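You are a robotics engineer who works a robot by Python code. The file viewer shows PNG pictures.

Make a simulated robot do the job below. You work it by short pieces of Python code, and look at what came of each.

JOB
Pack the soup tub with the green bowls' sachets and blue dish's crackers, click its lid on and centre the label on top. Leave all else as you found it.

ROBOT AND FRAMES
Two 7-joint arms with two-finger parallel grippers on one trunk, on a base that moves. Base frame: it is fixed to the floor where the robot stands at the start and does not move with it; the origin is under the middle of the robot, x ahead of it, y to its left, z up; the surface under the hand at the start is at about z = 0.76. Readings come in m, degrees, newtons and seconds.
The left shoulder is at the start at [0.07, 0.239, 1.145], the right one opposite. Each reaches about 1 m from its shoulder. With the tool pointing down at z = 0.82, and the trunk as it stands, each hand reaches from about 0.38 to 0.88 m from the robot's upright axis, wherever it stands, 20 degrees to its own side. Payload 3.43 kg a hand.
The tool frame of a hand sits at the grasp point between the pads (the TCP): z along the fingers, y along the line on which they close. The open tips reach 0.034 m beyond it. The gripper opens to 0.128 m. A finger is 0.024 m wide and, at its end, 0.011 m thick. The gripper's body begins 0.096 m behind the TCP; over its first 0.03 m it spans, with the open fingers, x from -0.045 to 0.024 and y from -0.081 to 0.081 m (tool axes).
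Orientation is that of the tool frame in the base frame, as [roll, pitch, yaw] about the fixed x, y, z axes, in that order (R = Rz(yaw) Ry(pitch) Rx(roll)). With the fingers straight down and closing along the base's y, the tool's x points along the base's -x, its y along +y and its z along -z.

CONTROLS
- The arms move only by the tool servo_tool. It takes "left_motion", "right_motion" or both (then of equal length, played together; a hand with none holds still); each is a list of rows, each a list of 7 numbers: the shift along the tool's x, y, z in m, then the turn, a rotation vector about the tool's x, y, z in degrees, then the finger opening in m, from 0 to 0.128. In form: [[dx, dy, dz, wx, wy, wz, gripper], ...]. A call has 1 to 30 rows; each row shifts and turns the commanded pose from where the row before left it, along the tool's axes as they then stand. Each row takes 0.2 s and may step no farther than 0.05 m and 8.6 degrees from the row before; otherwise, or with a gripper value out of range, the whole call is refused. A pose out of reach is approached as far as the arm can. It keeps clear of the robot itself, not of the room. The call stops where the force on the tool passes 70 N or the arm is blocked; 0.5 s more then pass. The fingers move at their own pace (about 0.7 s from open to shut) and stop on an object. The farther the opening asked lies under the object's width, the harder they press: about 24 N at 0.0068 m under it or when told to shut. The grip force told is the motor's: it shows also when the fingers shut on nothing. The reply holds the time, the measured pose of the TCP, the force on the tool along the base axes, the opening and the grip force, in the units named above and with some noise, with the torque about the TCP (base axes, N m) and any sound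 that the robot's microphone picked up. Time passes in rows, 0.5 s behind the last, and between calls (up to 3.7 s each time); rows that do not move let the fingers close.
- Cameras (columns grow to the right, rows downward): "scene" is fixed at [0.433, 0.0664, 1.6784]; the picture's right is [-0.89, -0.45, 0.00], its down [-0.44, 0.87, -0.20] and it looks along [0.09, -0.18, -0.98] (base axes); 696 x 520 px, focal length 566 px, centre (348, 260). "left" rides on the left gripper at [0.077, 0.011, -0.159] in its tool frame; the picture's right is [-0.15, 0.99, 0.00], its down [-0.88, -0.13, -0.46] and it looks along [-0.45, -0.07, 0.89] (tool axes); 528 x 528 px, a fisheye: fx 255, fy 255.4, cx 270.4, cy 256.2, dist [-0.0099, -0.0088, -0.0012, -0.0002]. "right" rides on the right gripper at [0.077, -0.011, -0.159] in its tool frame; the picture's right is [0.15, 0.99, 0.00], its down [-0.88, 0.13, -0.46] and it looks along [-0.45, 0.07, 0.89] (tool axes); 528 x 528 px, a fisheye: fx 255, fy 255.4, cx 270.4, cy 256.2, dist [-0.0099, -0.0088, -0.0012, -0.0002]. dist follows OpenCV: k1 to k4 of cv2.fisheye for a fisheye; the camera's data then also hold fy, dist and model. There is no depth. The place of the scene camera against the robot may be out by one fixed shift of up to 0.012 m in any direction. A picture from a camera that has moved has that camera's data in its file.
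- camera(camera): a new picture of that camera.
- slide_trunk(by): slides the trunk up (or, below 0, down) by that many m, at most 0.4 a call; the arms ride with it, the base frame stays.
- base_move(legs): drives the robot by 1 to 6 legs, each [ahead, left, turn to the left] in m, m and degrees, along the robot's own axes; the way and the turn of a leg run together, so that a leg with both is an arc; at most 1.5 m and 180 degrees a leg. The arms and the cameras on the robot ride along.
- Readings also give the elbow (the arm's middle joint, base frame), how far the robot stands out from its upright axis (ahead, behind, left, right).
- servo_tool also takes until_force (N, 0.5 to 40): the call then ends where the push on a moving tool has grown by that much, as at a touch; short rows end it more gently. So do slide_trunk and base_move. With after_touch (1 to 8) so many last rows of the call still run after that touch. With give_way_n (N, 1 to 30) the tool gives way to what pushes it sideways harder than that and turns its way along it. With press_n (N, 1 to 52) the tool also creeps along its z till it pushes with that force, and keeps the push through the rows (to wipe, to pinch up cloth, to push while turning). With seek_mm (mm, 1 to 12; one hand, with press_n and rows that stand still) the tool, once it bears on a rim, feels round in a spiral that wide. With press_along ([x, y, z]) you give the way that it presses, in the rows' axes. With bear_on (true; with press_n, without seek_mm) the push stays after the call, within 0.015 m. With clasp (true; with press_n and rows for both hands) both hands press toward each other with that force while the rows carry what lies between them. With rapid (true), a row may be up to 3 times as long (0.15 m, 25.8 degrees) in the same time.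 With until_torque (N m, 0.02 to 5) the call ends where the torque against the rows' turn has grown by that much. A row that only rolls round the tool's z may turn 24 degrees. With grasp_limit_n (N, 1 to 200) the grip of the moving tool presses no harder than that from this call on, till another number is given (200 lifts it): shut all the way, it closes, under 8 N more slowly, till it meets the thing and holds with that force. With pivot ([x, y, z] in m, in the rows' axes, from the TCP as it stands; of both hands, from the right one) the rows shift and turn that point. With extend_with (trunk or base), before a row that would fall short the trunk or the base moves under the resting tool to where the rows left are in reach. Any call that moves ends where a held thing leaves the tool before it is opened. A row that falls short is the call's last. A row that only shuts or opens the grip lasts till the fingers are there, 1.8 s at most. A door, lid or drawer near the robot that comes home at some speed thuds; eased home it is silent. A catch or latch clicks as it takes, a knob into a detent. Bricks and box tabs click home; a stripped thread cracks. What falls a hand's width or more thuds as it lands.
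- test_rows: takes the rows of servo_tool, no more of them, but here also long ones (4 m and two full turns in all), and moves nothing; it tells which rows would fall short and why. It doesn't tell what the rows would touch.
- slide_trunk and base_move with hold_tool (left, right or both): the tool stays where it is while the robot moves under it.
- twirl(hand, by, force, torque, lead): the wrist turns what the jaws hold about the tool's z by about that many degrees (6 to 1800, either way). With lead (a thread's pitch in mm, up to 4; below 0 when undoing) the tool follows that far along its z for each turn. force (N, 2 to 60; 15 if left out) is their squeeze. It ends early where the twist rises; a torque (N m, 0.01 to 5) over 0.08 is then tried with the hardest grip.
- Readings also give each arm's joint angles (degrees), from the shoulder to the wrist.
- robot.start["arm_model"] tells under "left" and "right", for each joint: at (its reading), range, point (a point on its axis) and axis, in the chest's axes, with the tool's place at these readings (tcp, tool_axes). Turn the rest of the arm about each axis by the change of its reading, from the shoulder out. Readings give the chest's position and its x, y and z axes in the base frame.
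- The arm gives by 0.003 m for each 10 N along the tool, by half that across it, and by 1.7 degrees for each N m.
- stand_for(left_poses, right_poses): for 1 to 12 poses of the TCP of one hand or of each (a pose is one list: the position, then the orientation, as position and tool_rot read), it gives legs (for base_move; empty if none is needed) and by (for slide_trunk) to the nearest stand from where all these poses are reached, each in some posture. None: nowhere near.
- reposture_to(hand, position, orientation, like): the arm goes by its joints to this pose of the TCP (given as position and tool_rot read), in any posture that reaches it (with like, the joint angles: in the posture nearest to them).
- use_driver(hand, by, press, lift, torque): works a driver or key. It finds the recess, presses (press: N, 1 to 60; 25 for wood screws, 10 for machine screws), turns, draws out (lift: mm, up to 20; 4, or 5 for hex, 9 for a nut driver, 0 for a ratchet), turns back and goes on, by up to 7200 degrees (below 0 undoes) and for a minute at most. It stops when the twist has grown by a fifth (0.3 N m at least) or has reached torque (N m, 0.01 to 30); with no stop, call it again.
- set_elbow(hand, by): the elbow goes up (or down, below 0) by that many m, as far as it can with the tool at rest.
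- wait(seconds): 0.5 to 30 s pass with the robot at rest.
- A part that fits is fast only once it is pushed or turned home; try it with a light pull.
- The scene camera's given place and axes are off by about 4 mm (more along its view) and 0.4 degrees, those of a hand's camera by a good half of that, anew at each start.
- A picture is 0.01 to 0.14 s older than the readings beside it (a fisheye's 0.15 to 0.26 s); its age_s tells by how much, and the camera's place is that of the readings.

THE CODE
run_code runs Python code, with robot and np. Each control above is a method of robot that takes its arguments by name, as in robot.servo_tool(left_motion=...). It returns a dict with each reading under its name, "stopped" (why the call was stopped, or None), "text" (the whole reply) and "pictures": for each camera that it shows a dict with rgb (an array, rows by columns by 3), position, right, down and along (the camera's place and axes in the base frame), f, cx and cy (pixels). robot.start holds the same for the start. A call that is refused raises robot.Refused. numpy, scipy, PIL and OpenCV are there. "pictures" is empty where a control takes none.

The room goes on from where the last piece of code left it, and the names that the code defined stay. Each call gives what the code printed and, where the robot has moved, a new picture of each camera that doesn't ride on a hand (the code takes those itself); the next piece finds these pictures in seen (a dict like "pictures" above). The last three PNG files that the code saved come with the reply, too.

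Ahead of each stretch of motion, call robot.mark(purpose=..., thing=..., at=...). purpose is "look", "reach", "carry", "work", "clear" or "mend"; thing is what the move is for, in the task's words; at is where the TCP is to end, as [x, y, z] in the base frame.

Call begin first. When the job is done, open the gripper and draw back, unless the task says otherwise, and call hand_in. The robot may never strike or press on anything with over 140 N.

Request:
begin()

```text
The code runs in /workdir/runs/start0.
time_s: 0.0
left_position: [0.6078, 0.2154, 0.9829]
left_tool_rot: [-179.9, -0.1, -180.0]
left_contact_force: [-0.7, 0.3, -0.1]
left_ft_torque: [-0.05, 0.02, -0.05]
left_gripper_width: 0.1281
left_grip_force: 0.0
left_joint angles: [84.3, 38.8, -69.5, 101.7, -91.1, 107.4, -118.0]
left_elbow: [0.4229, 0.4828, 1.1231]
right_position: [0.6462, -0.3231, 0.9767]
right_tool_rot: [-180.0, -0.1, -180.0]
right_contact_force: [-0.5, -0.3, 0.4]
right_ft_torque: [-0.02, 0.04, 0.0]
right_gripper_width: 0.1279
right_grip_force: 0.1
right_joint angles: [75.1, 42.8, -54.5, 92.2, -101.2, 115.0, -136.6]
right_elbow: [0.3996, -0.5117, 1.0795]
trunk travel left (down, up): [-0.626, 0.314]
robot x, y, heading: [-0.0018, -0.0015, -0.2]
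stands out: [0.705, 0.299, 0.565, 0.599]
chest position: [0.0053, 0.0005, 1.1459]
chest axes: [[1.0, 0.0, -0.0045], [0.0, 1.0, 0.0003], [0.0045, -0.0003, 1.0]]
at 0 s; pictures: scene
```

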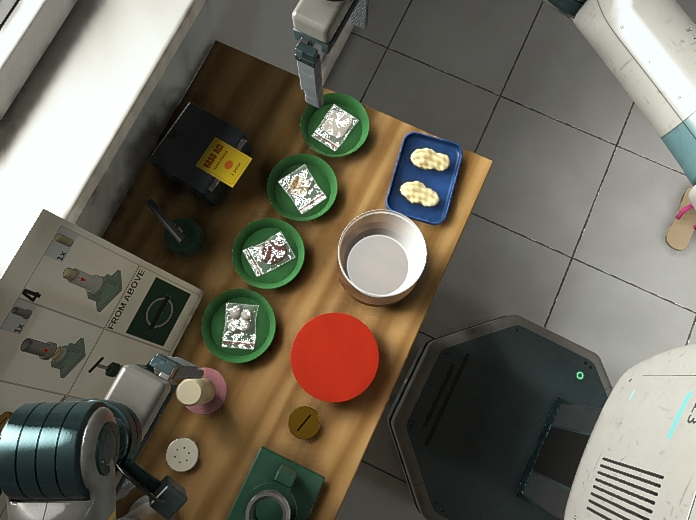

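```python
from PIL import Image
import cv2
print(robot.start.keys())
p=robot.start['pictures']['scene']
print({k:v for k,v in p.items() if k!='rgb'})
def save(pic,name,scale=2,crop=None):
    im=Image.fromarray(pic['rgb'] if isinstance(pic,dict) else pic)
    if crop: im=im.crop(crop)
    im=im.resize((int(im.width*scale),int(im.height*scale)),Image.BICUBIC)
    im.save(name)
S0=robot.camera(camera='scene')['pictures']['scene']
L0=robot.camera(camera='left')['pictures']['left']
R0=robot.camera(camera='right')['pictures']['right']
print({k:v for k,v in L0.items() if k!='rgb'})
print({k:v for k,v in R0.items() if k!='rgb'})
save(S0,'s.png',2);save(L0,'l.png',2);save(R0,'r.png',2)
print(robot.start['arm_model'])
```

```text
dict_keys(['stopped', 'text', 'time_s', 'left_position', 'left_tool_rot', 'left_contact_force', 'left_ft_torque', 'left_gripper_width', 'left_grip_force', 'left_joint angles', 'left_elbow', 'right_position', 'right_tool_rot', 'right_contact_force', 'right_ft_torque', 'right_gripper_width', 'right_grip_force', 'right_joint angles', 'right_elbow', 'trunk travel left (down, up)', 'robot x, y, heading', 'stands out', 'chest position', 'chest axes', 'pictures', 'arm_model'])
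{'position': array([0.433 , 0.0664, 1.6784]), 'right': array([-0.8929, -0.4503,  0.    ]), 'down': array([-0.4407,  0.874 , -0.2046]), 'along': array([ 0.0921, -0.1827, -0.9788]), 'f': 565.6, 'cx': 348.0, 'cy': 260.0, 'age_s': 0.139}
{'position': array([0.5311, 0.2263, 1.142 ]), 'right': array([1.454e-01, 9.893e-01, 3.000e-04]), 'down': array([ 0.8813, -0.1297,  0.4544]), 'along': array([ 0.4497, -0.0658, -0.8908]), 'f': 255.0, 'cx': 270.4, 'cy': 256.2, 'fy': 255.4, 'dist': array([-0.0099, -0.0088, -0.0012, -0.0002]), 'model': 'fisheye', 'age_s': 0.23}
{'position': array([ 0.5711, -0.3339,  1.1362]), 'right': array([-1.439e-01,  9.895e-01, -2.000e-04]), 'down': array([0.881 , 0.1283, 0.4552]), 'along': array([ 0.4505,  0.0653, -0.8903]), 'f': 255.0, 'cx': 270.4, 'cy': 256.2, 'fy': 255.4, 'dist': array([-0.0099, -0.0088, -0.0012, -0.0002]), 'model': 'fisheye', 'age_s': 0.231}
{'left': {'at': [84.35, 38.78, -69.49, 101.72, -91.15, 107.4, -118.05], 'range': [[-66.0, 170.0], [-23.0, 147.0], [-147.0, 147.0], [2.0, 144.0], [-164.0, 164.0], [-115.0, 115.0], [-172.0, 172.0]], 'point': [[0.0648, 0.1636, 0.0006], [0.0648, 0.2397, 0.0006], [0.1646, 0.3202, -0.0088], [0.4174, 0.4842, -0.0213], [0.4944, 0.4087, 0.0109], [0.5966, 0.2159, 0.0802], [0.597, 0.2159, 0.0252]], 'axis': [[0.0, -1.0, 0.0003], [0.094, 0.0003, 0.9956], [-0.7761, -0.6263, 0.0734], [0.1304, -0.2734, -0.953], [-0.4464, 0.8421, -0.3026], [0.8825, 0.4702, 0.0069], [-0.0079, 0.0002, 1.0]], 'slides': [False, False, False, False, False, False, False], 'tcp': [0.5984, 0.2159, -0.1558], 'tool_axes': [[-1.0, -0.0001, -0.0079], [-0.0001, 1.0, -0.0002], [0.0079, -0.0002, -1.0]]}, 'right': {'at': [75.09, 42.83, -54.51, 92.2, -101.17, 115.04, -136.58], 'range': [[-66.0, 170.0], [-23.0, 147.0], [-147.0, 147.0], [2.0, 144.0], [-164.0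, 164.0], [-115.0, 115.0], [-172.0, 172.0]], 'point': [[0.0648, -0.163, 0.0007], [0.0648, -0.2391, 0.0007], [0.156, -0.3265, -0.0231], [0.391, -0.5109, -0.0649], [0.4856, -0.4652, -0.0243], [0.6354, -0.3227, 0.0737], [0.6358, -0.3227, 0.0187]], 'axis': [[0.0, -1.0, 0.0003], [-0.2529, -0.0003, -0.9675], [0.7095, -0.6799, -0.1853], [-0.1759, -0.4255, 0.8877], [0.6546, 0.6229, 0.4283], [-0.6872, 0.7264, -0.0061], [0.0082, -0.0007, -1.0]], 'slides': [False, False, False, False, False, False, False], 'tcp': [0.6373, -0.3228, -0.1623], 'tool_axes': [[-1.0, 0.0001, -0.0082], [0.0001, 1.0, -0.0007], [0.0082, -0.0007, -1.0]]}}
at 0 s; pictures: s.png, l.png, r.png
```

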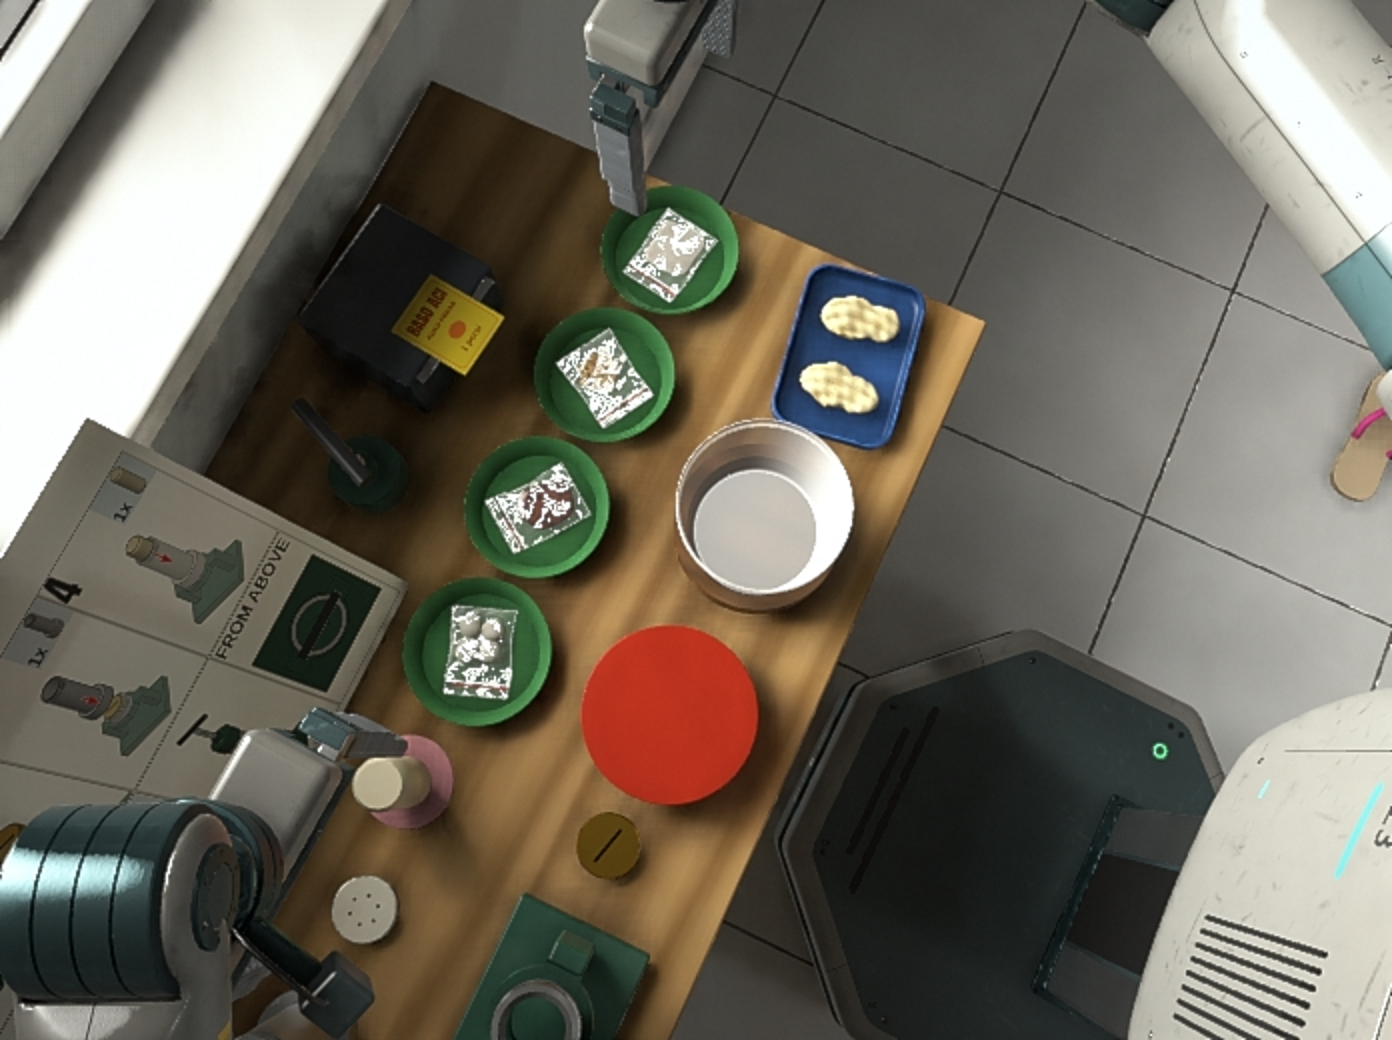

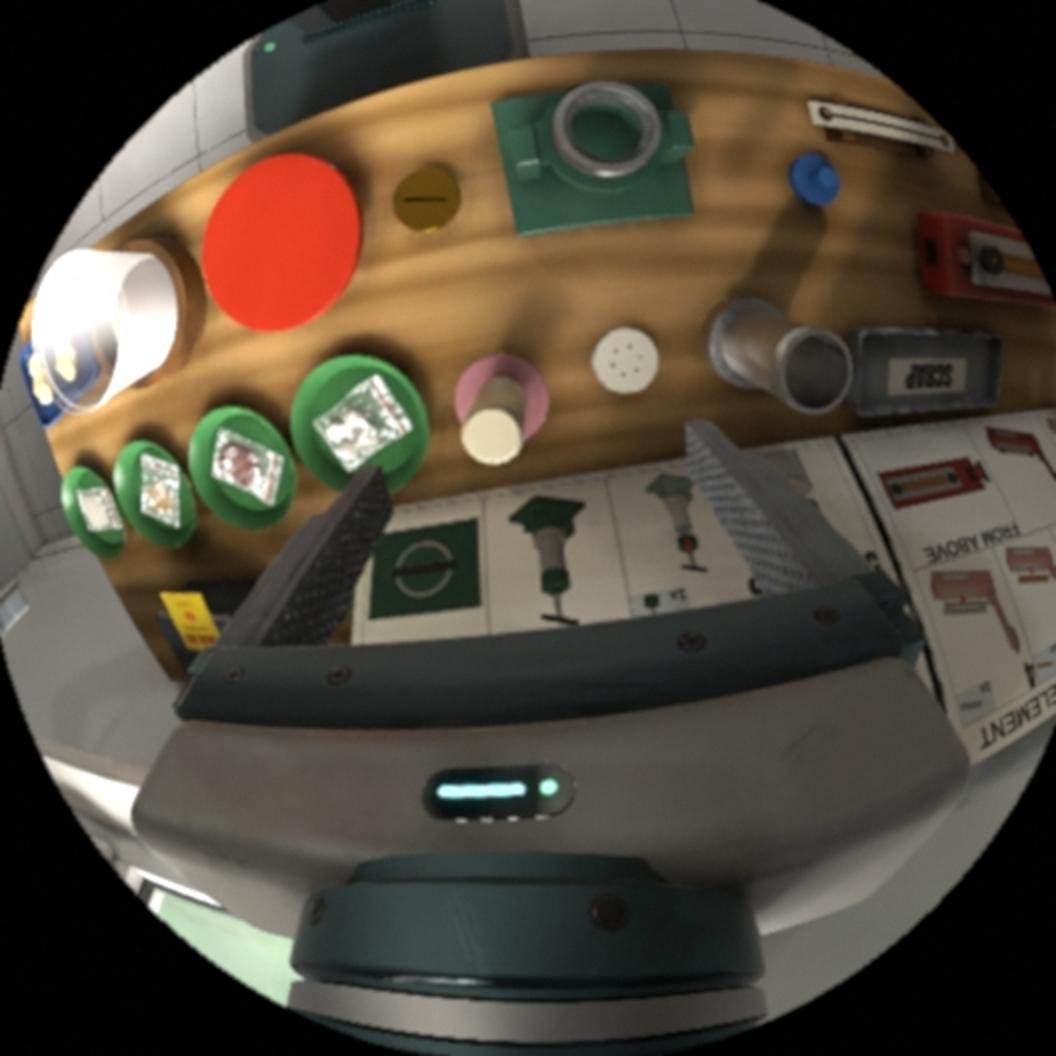

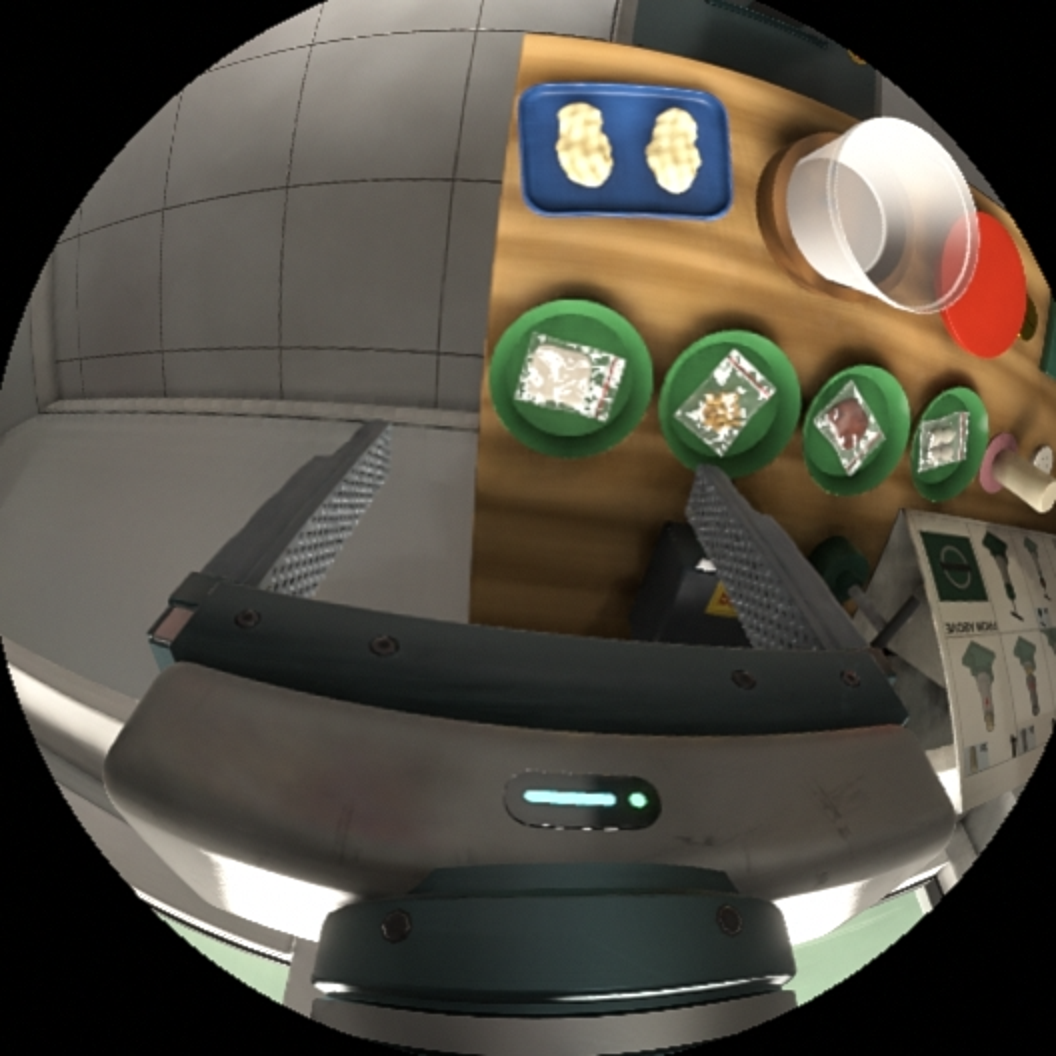

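```python
from scipy.spatial.transform import Rotation as Rot
def ray(p,u,v):
    if p.get('model')=='fisheye':
        xd=(u-p['cx'])/p['f']; yd=(v-p['cy'])/p['fy']
        td=np.hypot(xd,yd); th=td; k=p['dist']
        for _ in range(20):
            th=td/(1+k[0]*th**2+k[1]*th**4+k[2]*th**6+k[3]*th**8)
        s=np.sin(th)/max(td,1e-9)
        d=np.array([xd*s,yd*s,np.cos(th)])
    else:
        d=np.array([(u-p['cx'])/p['f'],(v-p['cy'])/p['f'],1.])
    w=d[0]*np.array(p['right'])+d[1]*np.array(p['down'])+d[2]*np.array(p['along'])
    return np.array(p['position']),w/np.linalg.norm(w)
def onz(p,u,v,z):
    o,d=ray(p,u,v); return o+d*(z-o[2])/d[2]
def proj(p,X):
    X=np.atleast_2d(X)-np.array(p['position'])
    x=X@np.array(p['right']);y=X@np.array(p['down']);z=X@np.array(p['along'])
    if p.get('model')=='fisheye':
        r=np.hypot(x,y);th=np.arctan2(r,z);k=p['dist']
        td=th*(1+k[0]*th**2+k[1]*th**4+k[2]*th**6+k[3]*th**8)
        return np.stack([p['cx']+p['f']*td*x/np.maximum(r,1e-9),p['cy']+p['fy']*td*y/np.maximum(r,1e-9)],1)
    return np.stack([p['cx']+p['f']*x/z,p['cy']+p['f']*y/z],1)
def tri(*obs):
    A=np.zeros((3,3));b=np.zeros(3);rs=[]
    for p,u,v in obs:
        o,d=ray(p,u,v);M=np.eye(3)-np.outer(d,d);A+=M;b+=M@o;rs.append((o,M))
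    X=np.linalg.solve(A,b)
    return X,[float(np.linalg.norm(M@(X-o))) for o,M in rs]
def avgpic(cam,n=6):
    ps=[robot.camera(camera=cam)['pictures'][cam] for _ in range(n)]
    p=dict(ps[-1]); p['rgb']=np.mean([q['rgb'].astype(float) for q in ps],0).round().astype(np.uint8)
    for k in ['position','right','down','along']: p[k]=np.mean([q[k] for q in ps],0)
    return p
from PIL import ImageDraw
def zoom(p,name,box,scale=6,step=10,gamma=1.0,pts=None):
    rgb=p['rgb'] if gamma==1 else (255*(p['rgb']/255.)**gamma).astype(np.uint8)
    im=Image.fromarray(rgb).crop(box); im=im.resize((im.width*scale,im.height*scale),Image.BICUBIC)
    d=ImageDraw.Draw(im)
    for u in range((box[0]//step+1)*step,box[2],step):
        x=(u-box[0]+.5)*scale; d.line([x,0,x,8],fill='cyan'); d.text((x+2,8),str(u),fill='cyan')
    for v in range((box[1]//step+1)*step,box[3],step):
        y=(v-box[1]+.5)*scale; d.line([0,y,8,y],fill='cyan'); d.text((10,y-5),str(v),fill='cyan')
    if pts is not None:
        for u,v in proj(p,pts):
            x=(u-box[0]+.5)*scale;y=(v-box[1]+.5)*scale; d.ellipse([x-1.5,y-1.5,x+1.5,y+1.5],fill='magenta')
    im.save(name)
np.set_printoptions(precision=4,suppress=True)
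S0=avgpic('scene');L0=avgpic('left');R0=avgpic('right')
print(robot.camera(camera='scene')['text'])
zoom(S0,'a.png',(135,90,275,270),7,gamma=0.6)
zoom(S0,'b.png',(275,120,495,420),4)
zoom(R0,'c.png',(235,10,528,330),4,gamma=0.8)
```

```text
taken
at 0 s; pictures: a.png, b.png, c.png
```

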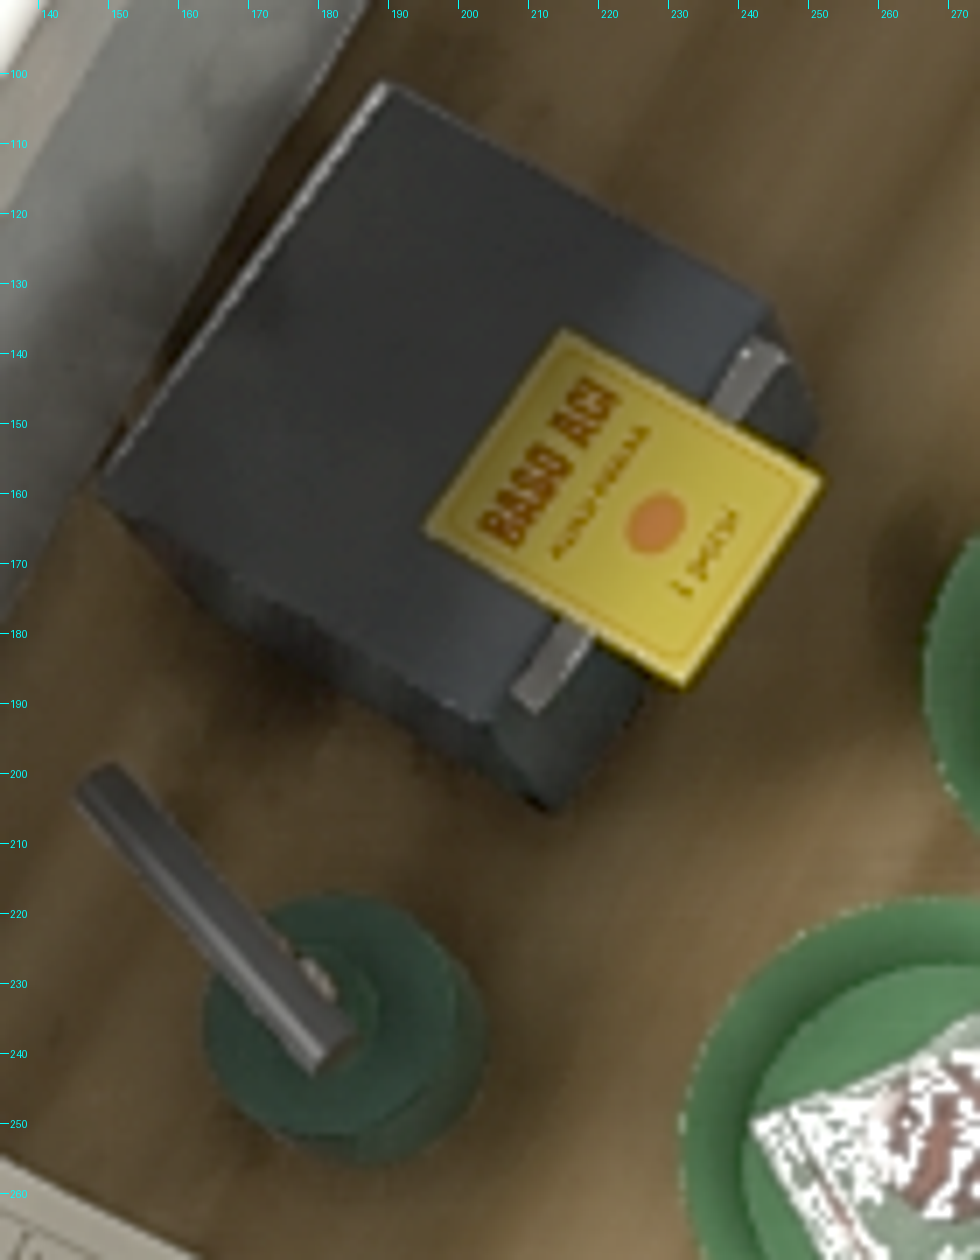

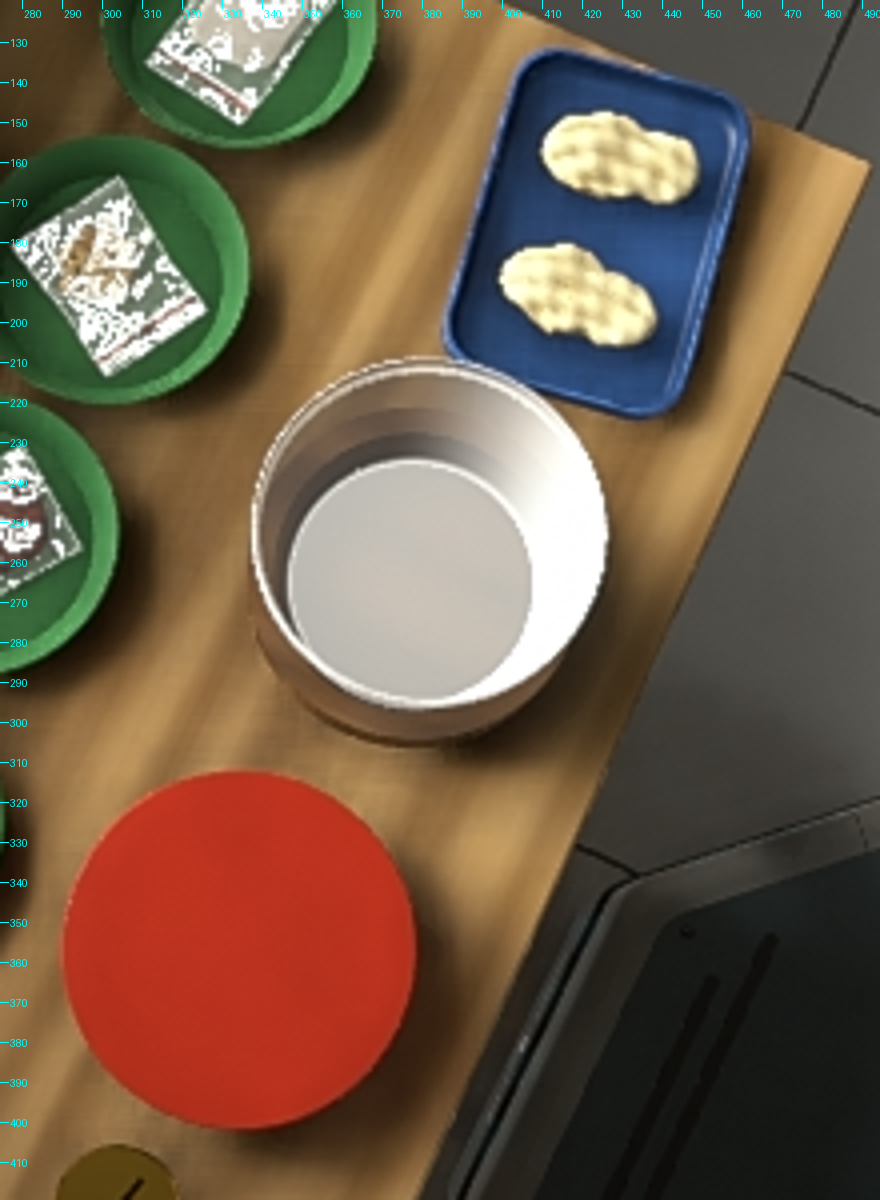

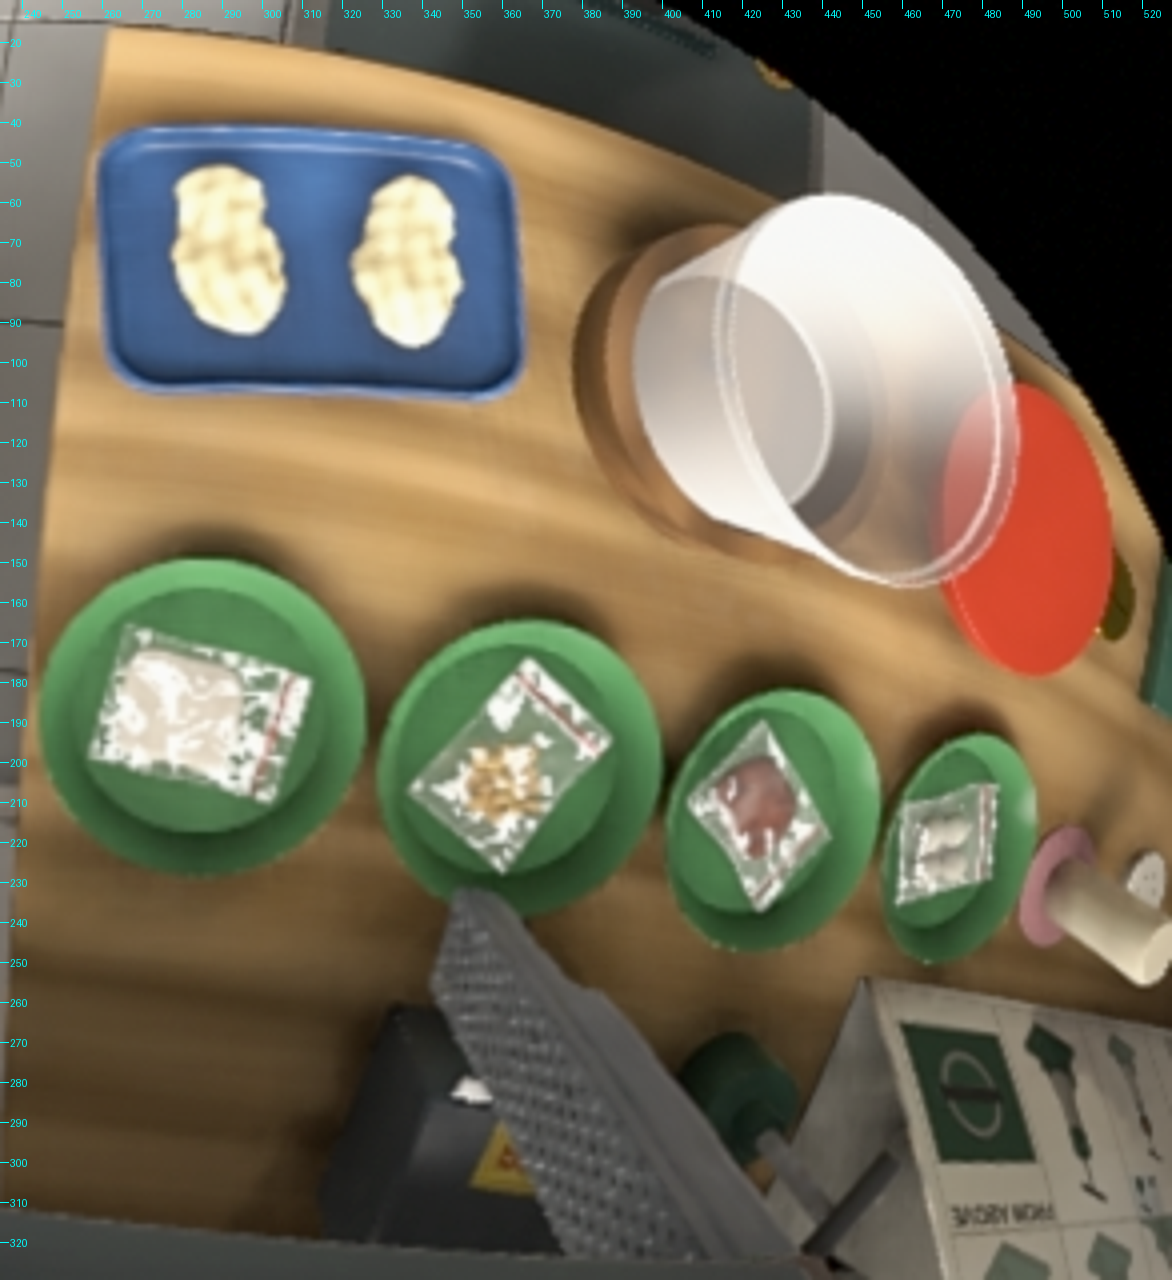

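```python
zoom(L0,'a.png',(5,55,235,290),5,gamma=0.8)
zoom(L0,'b.png',(55,270,145,350),10,gamma=0.6)
zoom(S0,'c.png',(190,80,380,375),4)
```

```text
at 0 s; pictures: a.png, b.png, c.png
```

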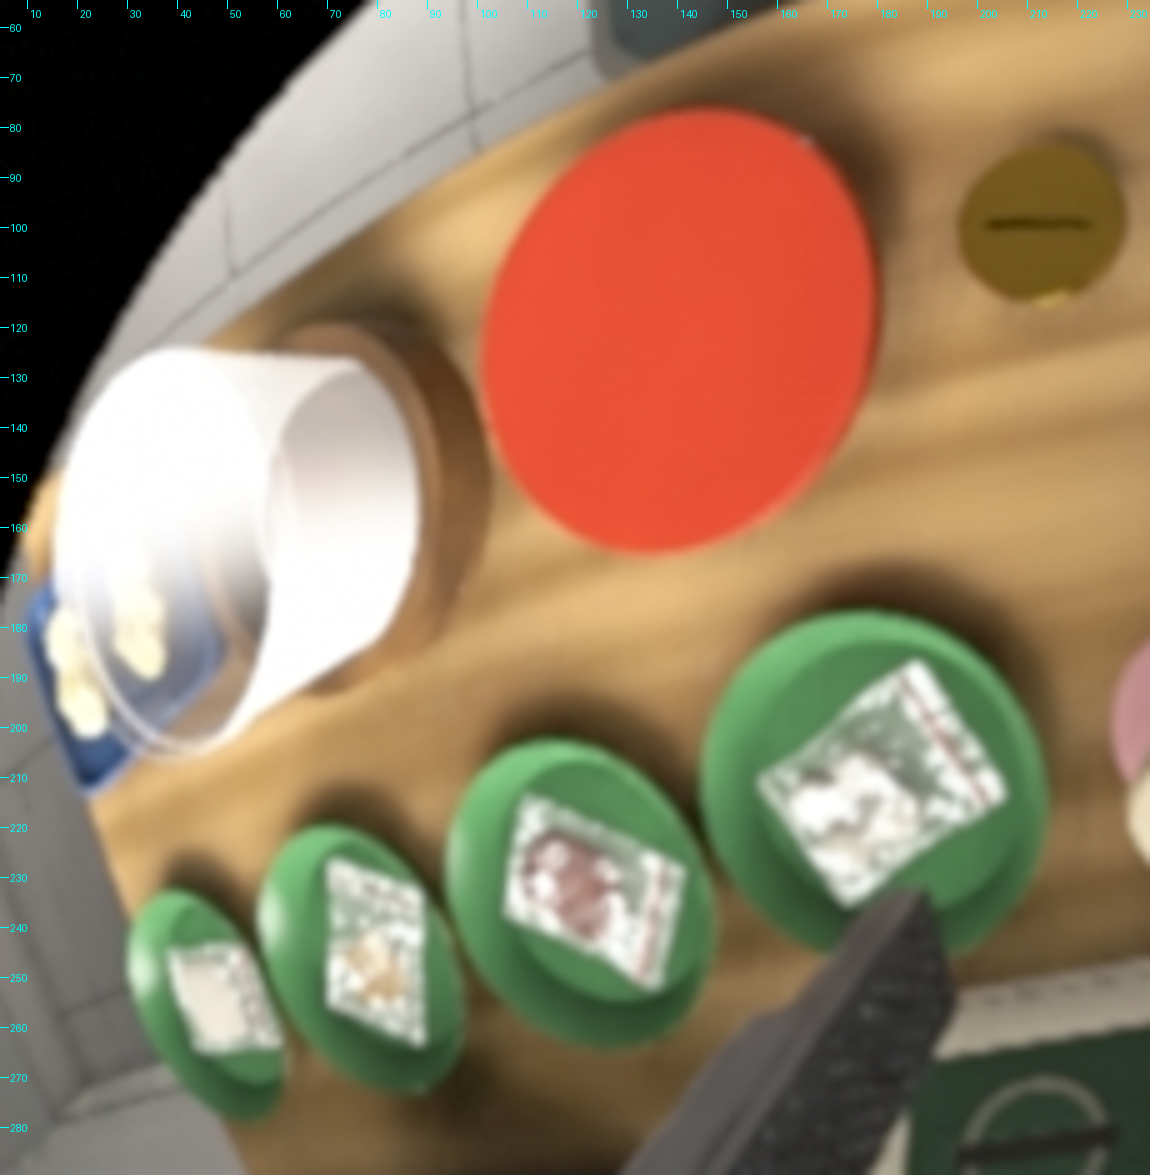

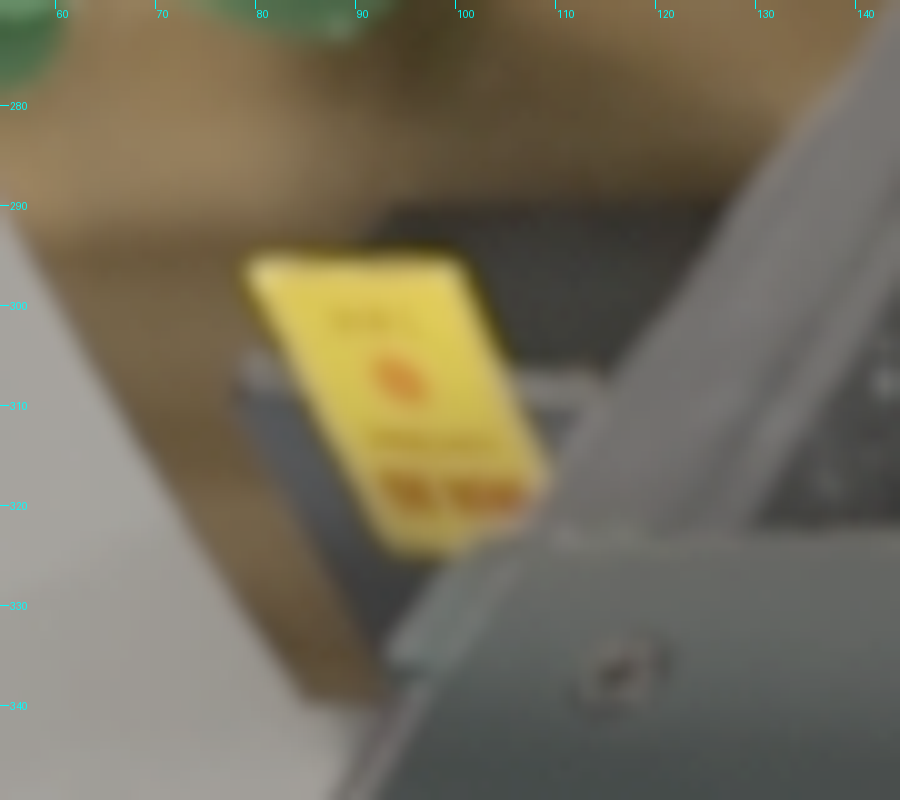

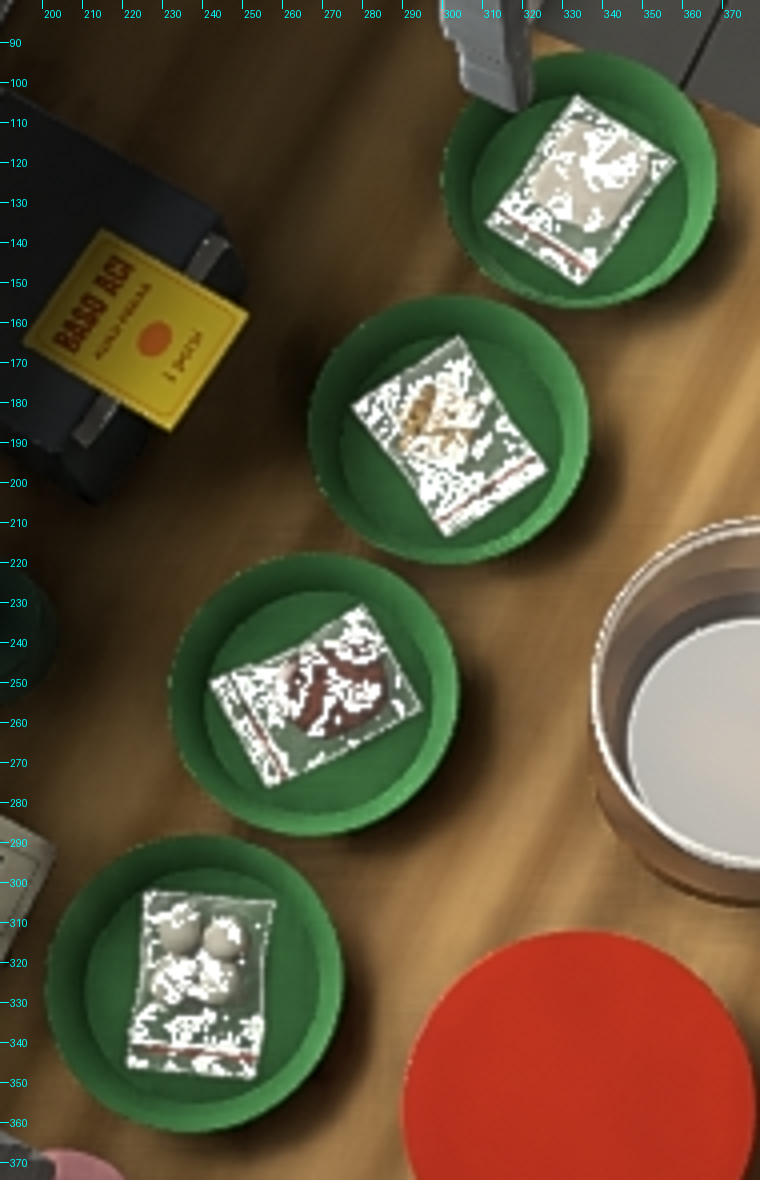

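```python
def Z(box,sc): return lambda x,y:(box[0]+x/sc-.5,box[1]+y/sc-.5)
zs=Z((190,80),4);zr=Z((235,10),4);zl=Z((5,55),5)
cor={'s1':[((582,285),(313,680),None),((486,221),(273,803),None),((577,96),(88,757),None),((677,160),(128,624),None)],
's2':[((547,467),(528,657),(330,856)),((446,537),(613,741),(423,890)),((352,405),(503,874),(425,1047)),((459,336),(409,790),(328,1005))],
's3':[((270,787),(832,836),(686,866)),((210,682),(760,912),(657,992)),((362,604),(686,802),(503,912)),((422,710),(764,720),(525,792))],
's4':[((254,1079),(998,783),(918,659)),((127,1067),(992,882),(1008,797)),((144,891),(896,905),(848,908)),((276,902),(903,801),(757,780))]}
for k,v in cor.items():
    P=[]
    for s,r,l in v:
        ob=[(S0,*zs(*s)),(R0,*zr(*r))]+([(L0,*zl(*l))] if l else [])
        X,e=tri(*ob);P.append(X);print(k,X,np.round(e,4), tri(*ob[1:])[0] if l else '')
    P=np.array(P);print('  c',P.mean(0),[round(np.linalg.norm(P[i]-P[(i+1)%4]),4) for i in range(4)])
za=Z((135,90),7);zb=Z((55,270),10)
for s,l in [((826,481),(243,258)),((686,690),(460,258)),((565,326),(390,553)),((657,523),(400,380))]:
    print('label',tri((S0,*za(*s)),(L0,*zb(*l))))
print(tri((S0,*za(565,326)),(R0,*zr(471,1187))))
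```

```text
s1 [ 0.6244 -0.264   0.7688] [0.0001 0.0001] 
s1 [ 0.6733 -0.2704  0.7715] [0.0007 0.0007] 
s1 [ 0.666  -0.3409  0.7692] [0.0002 0.0002] 
s1 [ 0.6141 -0.3333  0.7699] [0.0004 0.0004] 
  c [ 0.6444 -0.3022  0.7699] [np.float64(0.0493), np.float64(0.0709), np.float64(0.0524), np.float64(0.0701)]
s2 [ 0.5982 -0.1844  0.7685] [0.0025 0.0008 0.0032] [ 0.597  -0.1841  0.768 ]
s2 [ 0.6225 -0.1388  0.7667] [0.0022 0.0008 0.003 ] [ 0.6215 -0.1388  0.7664]
s2 [ 0.6855 -0.1718  0.7682] [0.0014 0.0007 0.0021] [ 0.6848 -0.1716  0.7681]
s2 [ 0.6582 -0.2195  0.7705] [0.0021 0.0006 0.0027] [ 0.6572 -0.2198  0.7704]
  c [ 0.6411 -0.1786  0.7685] [np.float64(0.0517), np.float64(0.0711), np.float64(0.055), np.float64(0.0696)]
s3 [ 0.6371 -0.012   0.7675] [0.0023 0.0008 0.003 ] [ 0.636  -0.0118  0.7672]
s3 [ 0.6798 -0.0402  0.7695] [0.0023 0.0003 0.0025] [ 0.6787 -0.0407  0.7695]
s3 [ 0.639  -0.098   0.7694] [0.003  0.0011 0.0039] [ 0.6376 -0.0987  0.7693]
s3 [ 0.5967 -0.0694  0.768 ] [0.0023 0.0007 0.0028] [ 0.5956 -0.0699  0.7678]
  c [ 0.6381 -0.0549  0.7686] [np.float64(0.0512), np.float64(0.0707), np.float64(0.0511), np.float64(0.0702)]
s4 [0.5857 0.0928 0.7686] [0.0029 0.0006 0.0028] [0.5844 0.0918 0.7684]
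s4 [0.6337 0.1116 0.7706] [0.0018 0.001  0.0026] [0.633  0.1108 0.7706]
s4 [0.6616 0.0466 0.7682] [0.003  0.0006 0.0025] [0.6603 0.0455 0.7682]
s4 [0.612  0.0269 0.7682] [0.0026 0.0006 0.0022] [0.6108 0.0261 0.7681]
  c [0.6233 0.0695 0.7689] [np.float64(0.0517), np.float64(0.0707), np.float64(0.0534), np.float64(0.0709)]
label (array([ 0.7182, -0.1701,  0.836 ]), [0.00285236333790354, 0.002852363337903269])
label (array([ 0.7245, -0.1137,  0.8311]), [0.0023752013923923863, 0.0023752013923923542])
label (array([ 0.7907, -0.1764,  0.8354]), [0.001816920956658692, 0.0018169209566586372])
label (array([ 0.7488, -0.1447,  0.834 ]), [0.0022266397943521217, 0.0022266397943517878])
(array([ 0.7904, -0.1747,  0.8383]), [0.0008788636770294973, 0.000878863677029344])
at 0 s; pictures: none, as the robot has not moved
```

```python
from scipy.optimize import least_squares
from scipy.ndimage import map_coordinates, gaussian_filter
def circ(c,r,n=72):
    a=np.linspace(0,2*np.pi,n,endpoint=False); return np.stack([c[0]+r*np.cos(a),c[1]+r*np.sin(a),np.full(n,c[2])],1)
def fitcirc(obs,x0,fixz=None,fixr=None):
    def res(x):
        z=x[2] if fixz is None else fixz; r=x[3] if fixr is None else fixr
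        out=[]
        for p,uv in obs:
            for u,v in uv:
                X=onz(p,u,v,z); out.append(np.hypot(X[0]-x[0],X[1]-x[1])-r)
        return np.array(out)
    s=least_squares(res,x0,loss='soft_l1',f_scale=0.001); return s.x,float(np.std(res(s.x)))
def edges(p,feat,c,r,span=0.008,n=60,sel=None):
    out=[]
    for a in np.linspace(0,2*np.pi,n,endpoint=False):
        if sel and not sel(np.degrees(a)): continue
        rr=np.linspace(r-span,r+span,81)
        uv=proj(p,np.stack([c[0]+rr*np.cos(a),c[1]+rr*np.sin(a),np.full(81,c[2])],1))
        f=map_coordinates(feat,[uv[:,1],uv[:,0]],order=1,mode='nearest')
        g=-np.gradient(gaussian_filter(f,3)); i=np.argmax(g[3:-3])+3
        out.append(uv[i])
    return np.array(out)
def red(p):
    a=p['rgb'].astype(float); return np.clip((a[...,0]-1.0*a[...,1])/(a[...,0]+a[...,1]+20),0,1)
def green(p):
    a=p['rgb'].astype(float); return (a[...,1]-a[...,0])/(a[...,0]+a[...,1]+20)
c0=tri((S0,334.5,356.5),(L0,140,120.5),(R0,491,142))[0];print(c0)
ob=[(S0,edges(S0,red(S0),c0,0.068)),(L0,edges(L0,red(L0),c0,0.068)),(R0,edges(R0,red(R0),c0,0.068,sel=lambda a:a<170 or a>330))]
print('lid',fitcirc(ob,[*c0,0.068]))
for o in ob: print(fitcirc([o],[*c0,0.068],fixz=c0[2]))
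zb=Z((275,120),4)
# tub rim outer
sp=[zb(*q) for q in [(251,532),(425,355),(609,535),(428,710),(300,410),(556,408),(556,660),(302,657)]]
rp=[zr(*q) for q in [(832,193),(714,330),(905,588),(1019,440),(760,500),(945,255),(745,235),(985,555)]]
lp=[zl(*q) for q in [(175,347),(54,540),(180,759),(296,540),(90,690),(95,395)]]
print('tub',fitcirc([(S0,sp),(R0,rp),(L0,lp)],[0.47,-0.1,0.86,0.065]))
print('tub',fitcirc([(S0,sp),(R0,rp)],[0.47,-0.1,0.86,0.065]))
sp=[zb(*q) for q in [(288,580),(410,457),(534,580),(410,703),(325,494),(497,494)]]
rp=[zr(*q) for q in [(633,360),(700,274),(832,410),(790,505),(790,315)]]
print('tub bottom',fitcirc([(S0,sp),(R0,rp)],[0.47,-0.1,0.77,0.05]))
for k,c in [('b1',(0.644,-0.302)),('b2',(0.641,-0.179)),('b3',(0.638,-0.055)),('b4',(0.626,0.069))]:
    c=[*c,0.782]
    ob=[(p,edges(p,green(p),c,0.058,span=0.01)) for p in (S0,R0,L0)]
    print(k,fitcirc(ob,[*c,0.058]))
print('table corner',tri((S0,*zb(872,165)),(R0,*zr(108,28))))
print('cr1',tri((S0,*zb(620,157)),(R0,*zr(228,250))))
print('cr2',tri((S0,*zb(578,294)),(R0,*zr(409,261))))
```

```text
[0.4655 0.046  0.7893]
lid (array([0.4645, 0.0453, 0.795 , 0.0686]), 0.0013926011348091886)
(array([0.4656, 0.0465, 0.7895, 0.0691]), 0.0004731459847762257)
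(array([0.4618, 0.0418, 0.7893, 0.0697]), 0.0007735554031607222)
(array([0.4633, 0.0491, 0.7878, 0.0708]), 0.0009753750515009365)
tub (array([ 0.4703, -0.118 ,  0.8676,  0.0666]), 0.0020798473419770002)
tub (array([ 0.4707, -0.1181,  0.8674,  0.0666]), 0.0012142584766662373)
tub bottom (array([ 0.4718, -0.1183,  0.7714,  0.0504]), 0.0011266601210106596)
b1 (array([ 0.6424, -0.3018,  0.7813,  0.0588]), 0.003332460030745642)
b2 (array([ 0.6402, -0.1785,  0.7812,  0.0593]), 0.002547512091722568)
b3 (array([ 0.6358, -0.0542,  0.7806,  0.0593]), 0.0018319296807265736)
b4 (array([0.6225, 0.0697, 0.7801, 0.0594]), 0.002208458581397027)
table corner (array([ 0.3754, -0.3755,  0.755 ]), [0.00020695255536184236, 0.0002069525553619115])
cr1 (array([ 0.4738, -0.3197,  0.7775]), [0.0004037786684242702, 0.0004037786684243634])
cr2 (array([ 0.4634, -0.2575,  0.7763]), [1.432314412862318e-06, 1.4323144130075698e-06])
at 0 s; pictures: none, as the robot has not moved
```

```python
from scipy.spatial.transform import Slerp
ST={'r':robot.start}
def pose(h):
    r=ST['r']; return np.array(r[h+'_position'],float),Rot.from_euler('xyz',r[h+'_tool_rot'],degrees=True)
RD=Rot.from_matrix(np.diag([-1.,1,-1]))
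def down(yaw): return Rot.from_euler('z',yaw,degrees=True)*RD
GR={'left':0.128,'right':0.128}
def to_rows(p0,R0_,seq):
    rows=[];p,R=p0,R0_
    for q,Q,g in seq:
        rows.append([*map(float,R.inv().apply(q-p)),*map(float,(R.inv()*Q).as_rotvec(degrees=True)),float(np.clip(g,0,0.128))]);p,R=q,Q
    return rows
def plan(h,wps,v=0.04,w=8.0,blend=0.03,n=None,start=None):
    """wps: (pos,Rot or None,grip or None); rounded corners, eased ends"""
    p0,Q0=pose(h) if start is None else start[:2]
    P=[p0];Q=[Q0];G=[GR[h] if start is None else start[2]]
    for p,q,g in wps:
        P.append(np.array(p,float));Q.append(Q[-1] if q is None else q);G.append(G[-1] if g is None else g)
    P=np.array(P)
    T=[0]
    for i in range(len(P)-1):
        T.append(T[-1]+max(np.linalg.norm(P[i+1]-P[i])/v,np.degrees((Q[i].inv()*Q[i+1]).magnitude())/w,1e-3))
    T=np.array(T);sl=Slerp(T,Rot.concatenate(Q))
    def pos(t):
        for i in range(1,len(P)-1):
            b=min(blend/v,(T[i]-T[i-1])/2,(T[i+1]-T[i])/2)
            if abs(t-T[i])<b:
                a=P[i]+(P[i-1]-P[i])*b/(T[i]-T[i-1]);c=P[i]+(P[i+1]-P[i])*b/(T[i+1]-T[i]);s=(t-T[i]+b)/(2*b)
                return (1-s)**2*a+2*s*(1-s)*P[i]+s*s*c
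        return np.array([np.interp(t,T,P[:,k]) for k in range(3)])
    N=n or int(np.ceil(T[-1]+1.3))
    wt=np.ones(N)
    if N>=4: wt[0]=wt[-1]=0.5; wt[1]=wt[-2]=0.87
    elif N==3: wt[0]=wt[-1]=0.6
    ts=np.minimum(np.cumsum(wt)/wt.sum()*T[-1],T[-1])
    seq=[(pos(t),sl(t),np.interp(t,T,G)) for t in ts]
    return to_rows(p0,Q0,seq)
def show(r,hs=('right',)):
    print('t',r['time_s'],'stopped:',r['stopped'])
    for h in hs: print(' ',h,r[h+'_position'],r[h+'_tool_rot'],'F',r[h+'_contact_force'],'T',r[h+'_ft_torque'],'w',r[h+'_gripper_width'],'gf',r[h+'_grip_force'],'q',r[h+'_joint angles'])
    for l in r['text'].split('\n'):
        if not l.startswith(('left_','right_','time_s','trunk travel','robot x','stands out','chest')): print('  |',l)
def go(h,rows,**kw):
    r=robot.servo_tool(**{h+'_motion':rows},**kw);ST['r']=r;GR[h]=rows[-1][6];show(r,(h,));return r
def test(h,wps,start=None):
    p0,Q0=pose(h)
    r=robot.test_rows(**{h+'_motion':to_rows(p0,Q0,[(np.array(p,float),q,0.06) for p,q in wps])});print(r['text'])
    return r
print([robot.camera(camera='right')['pictures']['right']['position'] for _ in range(3)])
TUB=np.array([0.471,-0.118])
SA={'s1':(0.6444,-0.3022,-97.2),'s2':(0.6411,-0.1786,-29),'s3':(0.6381,-0.0549,-125.1),'s4':(0.6233,0.0695,-67.5)}
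for k,(x,y,a) in SA.items():
    print(k);test('right',[((x,y,0.9),down(a)),((x,y,0.797),down(a)),((x,y,0.94),down(a)),((*TUB,0.94),down(a)),((*TUB,0.81),down(a))])
x,y,a=SA['s3'];a+=180
test('right',[((x,y,0.9),down(a)),((x,y,0.797),down(a)),((x,y,0.94),down(a)),((*TUB,0.94),down(a)),((*TUB,0.81),down(a))])
```

```text
[array([ 0.5711, -0.3339,  1.1362]), array([ 0.5711, -0.3339,  1.1362]), array([ 0.5711, -0.3339,  1.1362])]
s1
every row is in reach
s2
every row is in reach
s3
every row is in reach
s4
every row is in reach
every row is in reach
at 0 s; pictures: scene
```

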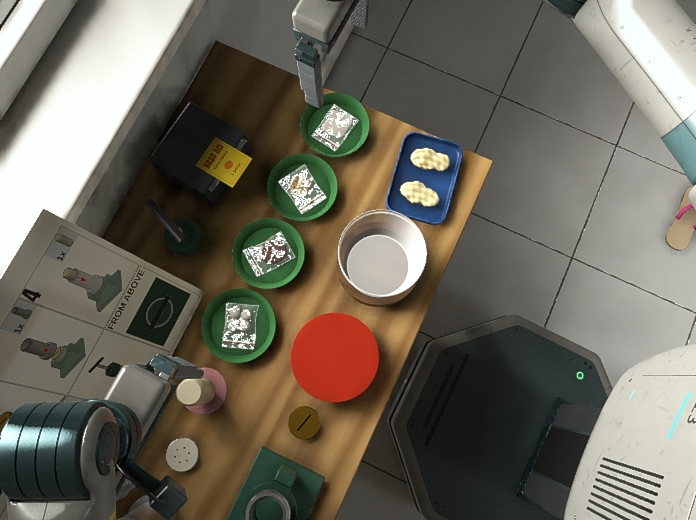

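```python
x,y,a=SA['s1']
robot.mark(purpose='reach',thing='sachet in the first green bowl',at=[x,y,0.797])
rows=plan('right',[((x,y,0.85),down(a),0.068)])
print(len(rows))
r=go('right',rows)
R1=avgpic('right',4);S1=avgpic('scene',3)
print({k:v for k,v in R1.items() if k!='rgb'})
save(R1,'r.png',2)
```

```text
14
t 4.5 stopped: None
  right [0.6442, -0.3027, 0.851] [-180.0, 0.0, 82.8] F [0.1, 0.7, 0.3] T [-0.01, 0.0, -0.01] w 0.0673 gf 0.1 q [72.8, 45.1, -71.7, 93.6, -101.9, 96.4, -36.9]
  | right joints allow a turn about the tool's z of: [210.0, -130.0]
{'position': array([ 0.6425, -0.2253,  1.0098]), 'right': array([ 0.9998,  0.0217, -0.0017]), 'down': array([ 0.0201, -0.8903,  0.455 ]), 'along': array([ 0.0084, -0.4549, -0.8906]), 'f': 255.0, 'cx': 270.4, 'cy': 256.2, 'fy': 255.4, 'dist': array([-0.0099, -0.0088, -0.0012, -0.0002]), 'model': 'fisheye', 'age_s': 0.232}
at 4 s; pictures: scene, r.png
```

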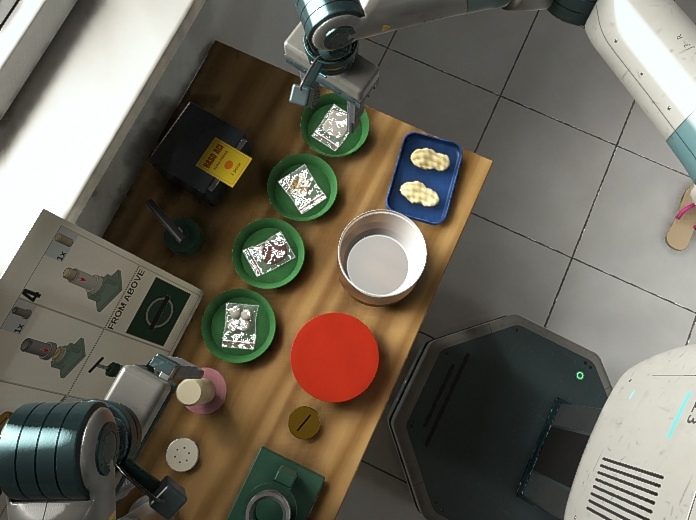

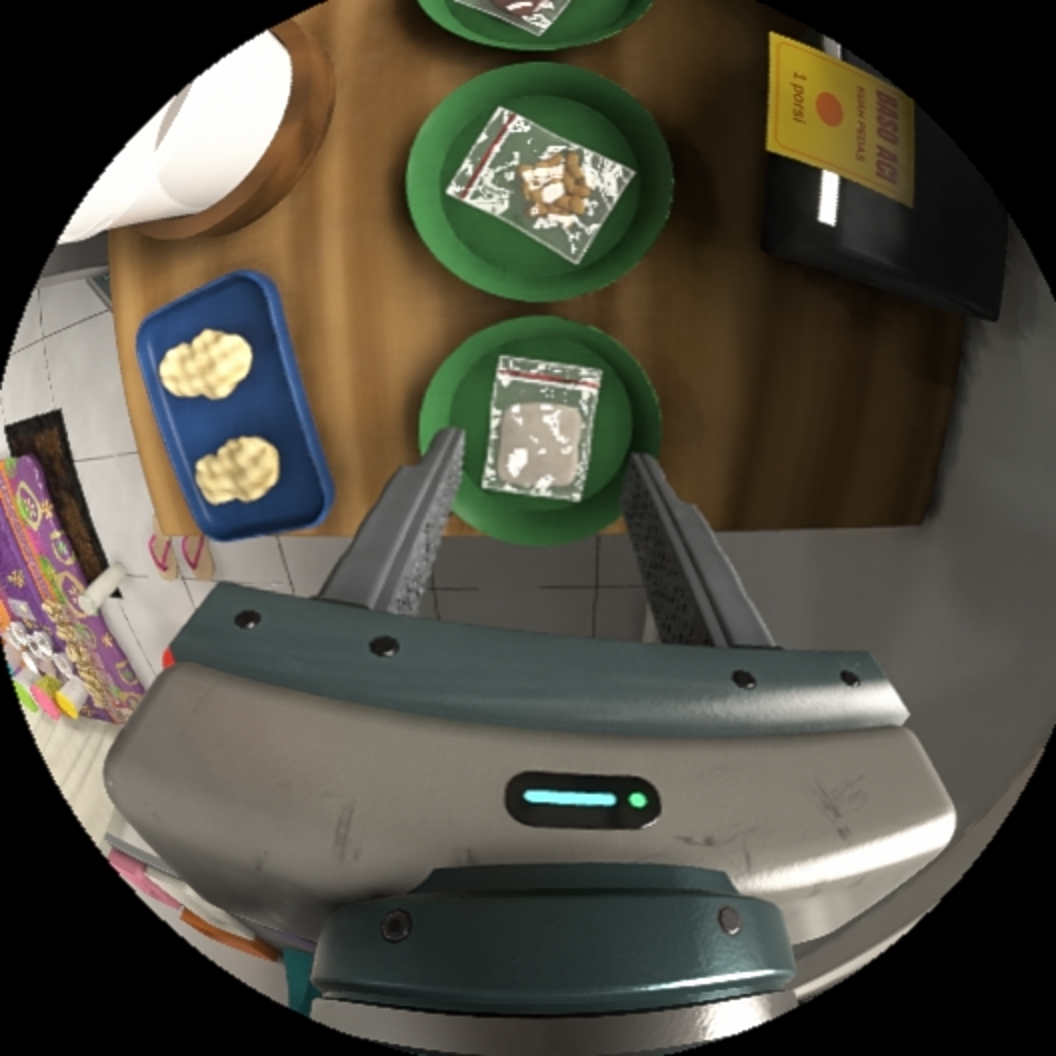

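```python
for q in [(499,355),(603,367),(581,502),(482,489)]:
    print(onz(R1,q[0]/2-.25,q[1]/2-.25,0.769))
p,Q=pose('right')
tips=np.array([p+Q.apply([sx*0.012,sy*0.0337,0.034]) for sx in(-1,1) for sy in (-1,1)])
zoom(R1,'a.png',(190,140,360,300),6,pts=np.vstack([tips,circ((0.643,-0.302,0.762),0.047),circ((0.643,-0.302,0.781),0.059)]))
zoom(R1,'b.png',(365,0,520,170),6,gamma=0.6)
zoom(R1,'c.png',(20,0,190,280),4,gamma=0.8)
```

```text
[ 0.623  -0.2651  0.769 ]
[ 0.6725 -0.2697  0.769 ]
[ 0.6655 -0.3414  0.769 ]
[ 0.6136 -0.335   0.769 ]
at 4 s; pictures: a.png, b.png, c.png
```

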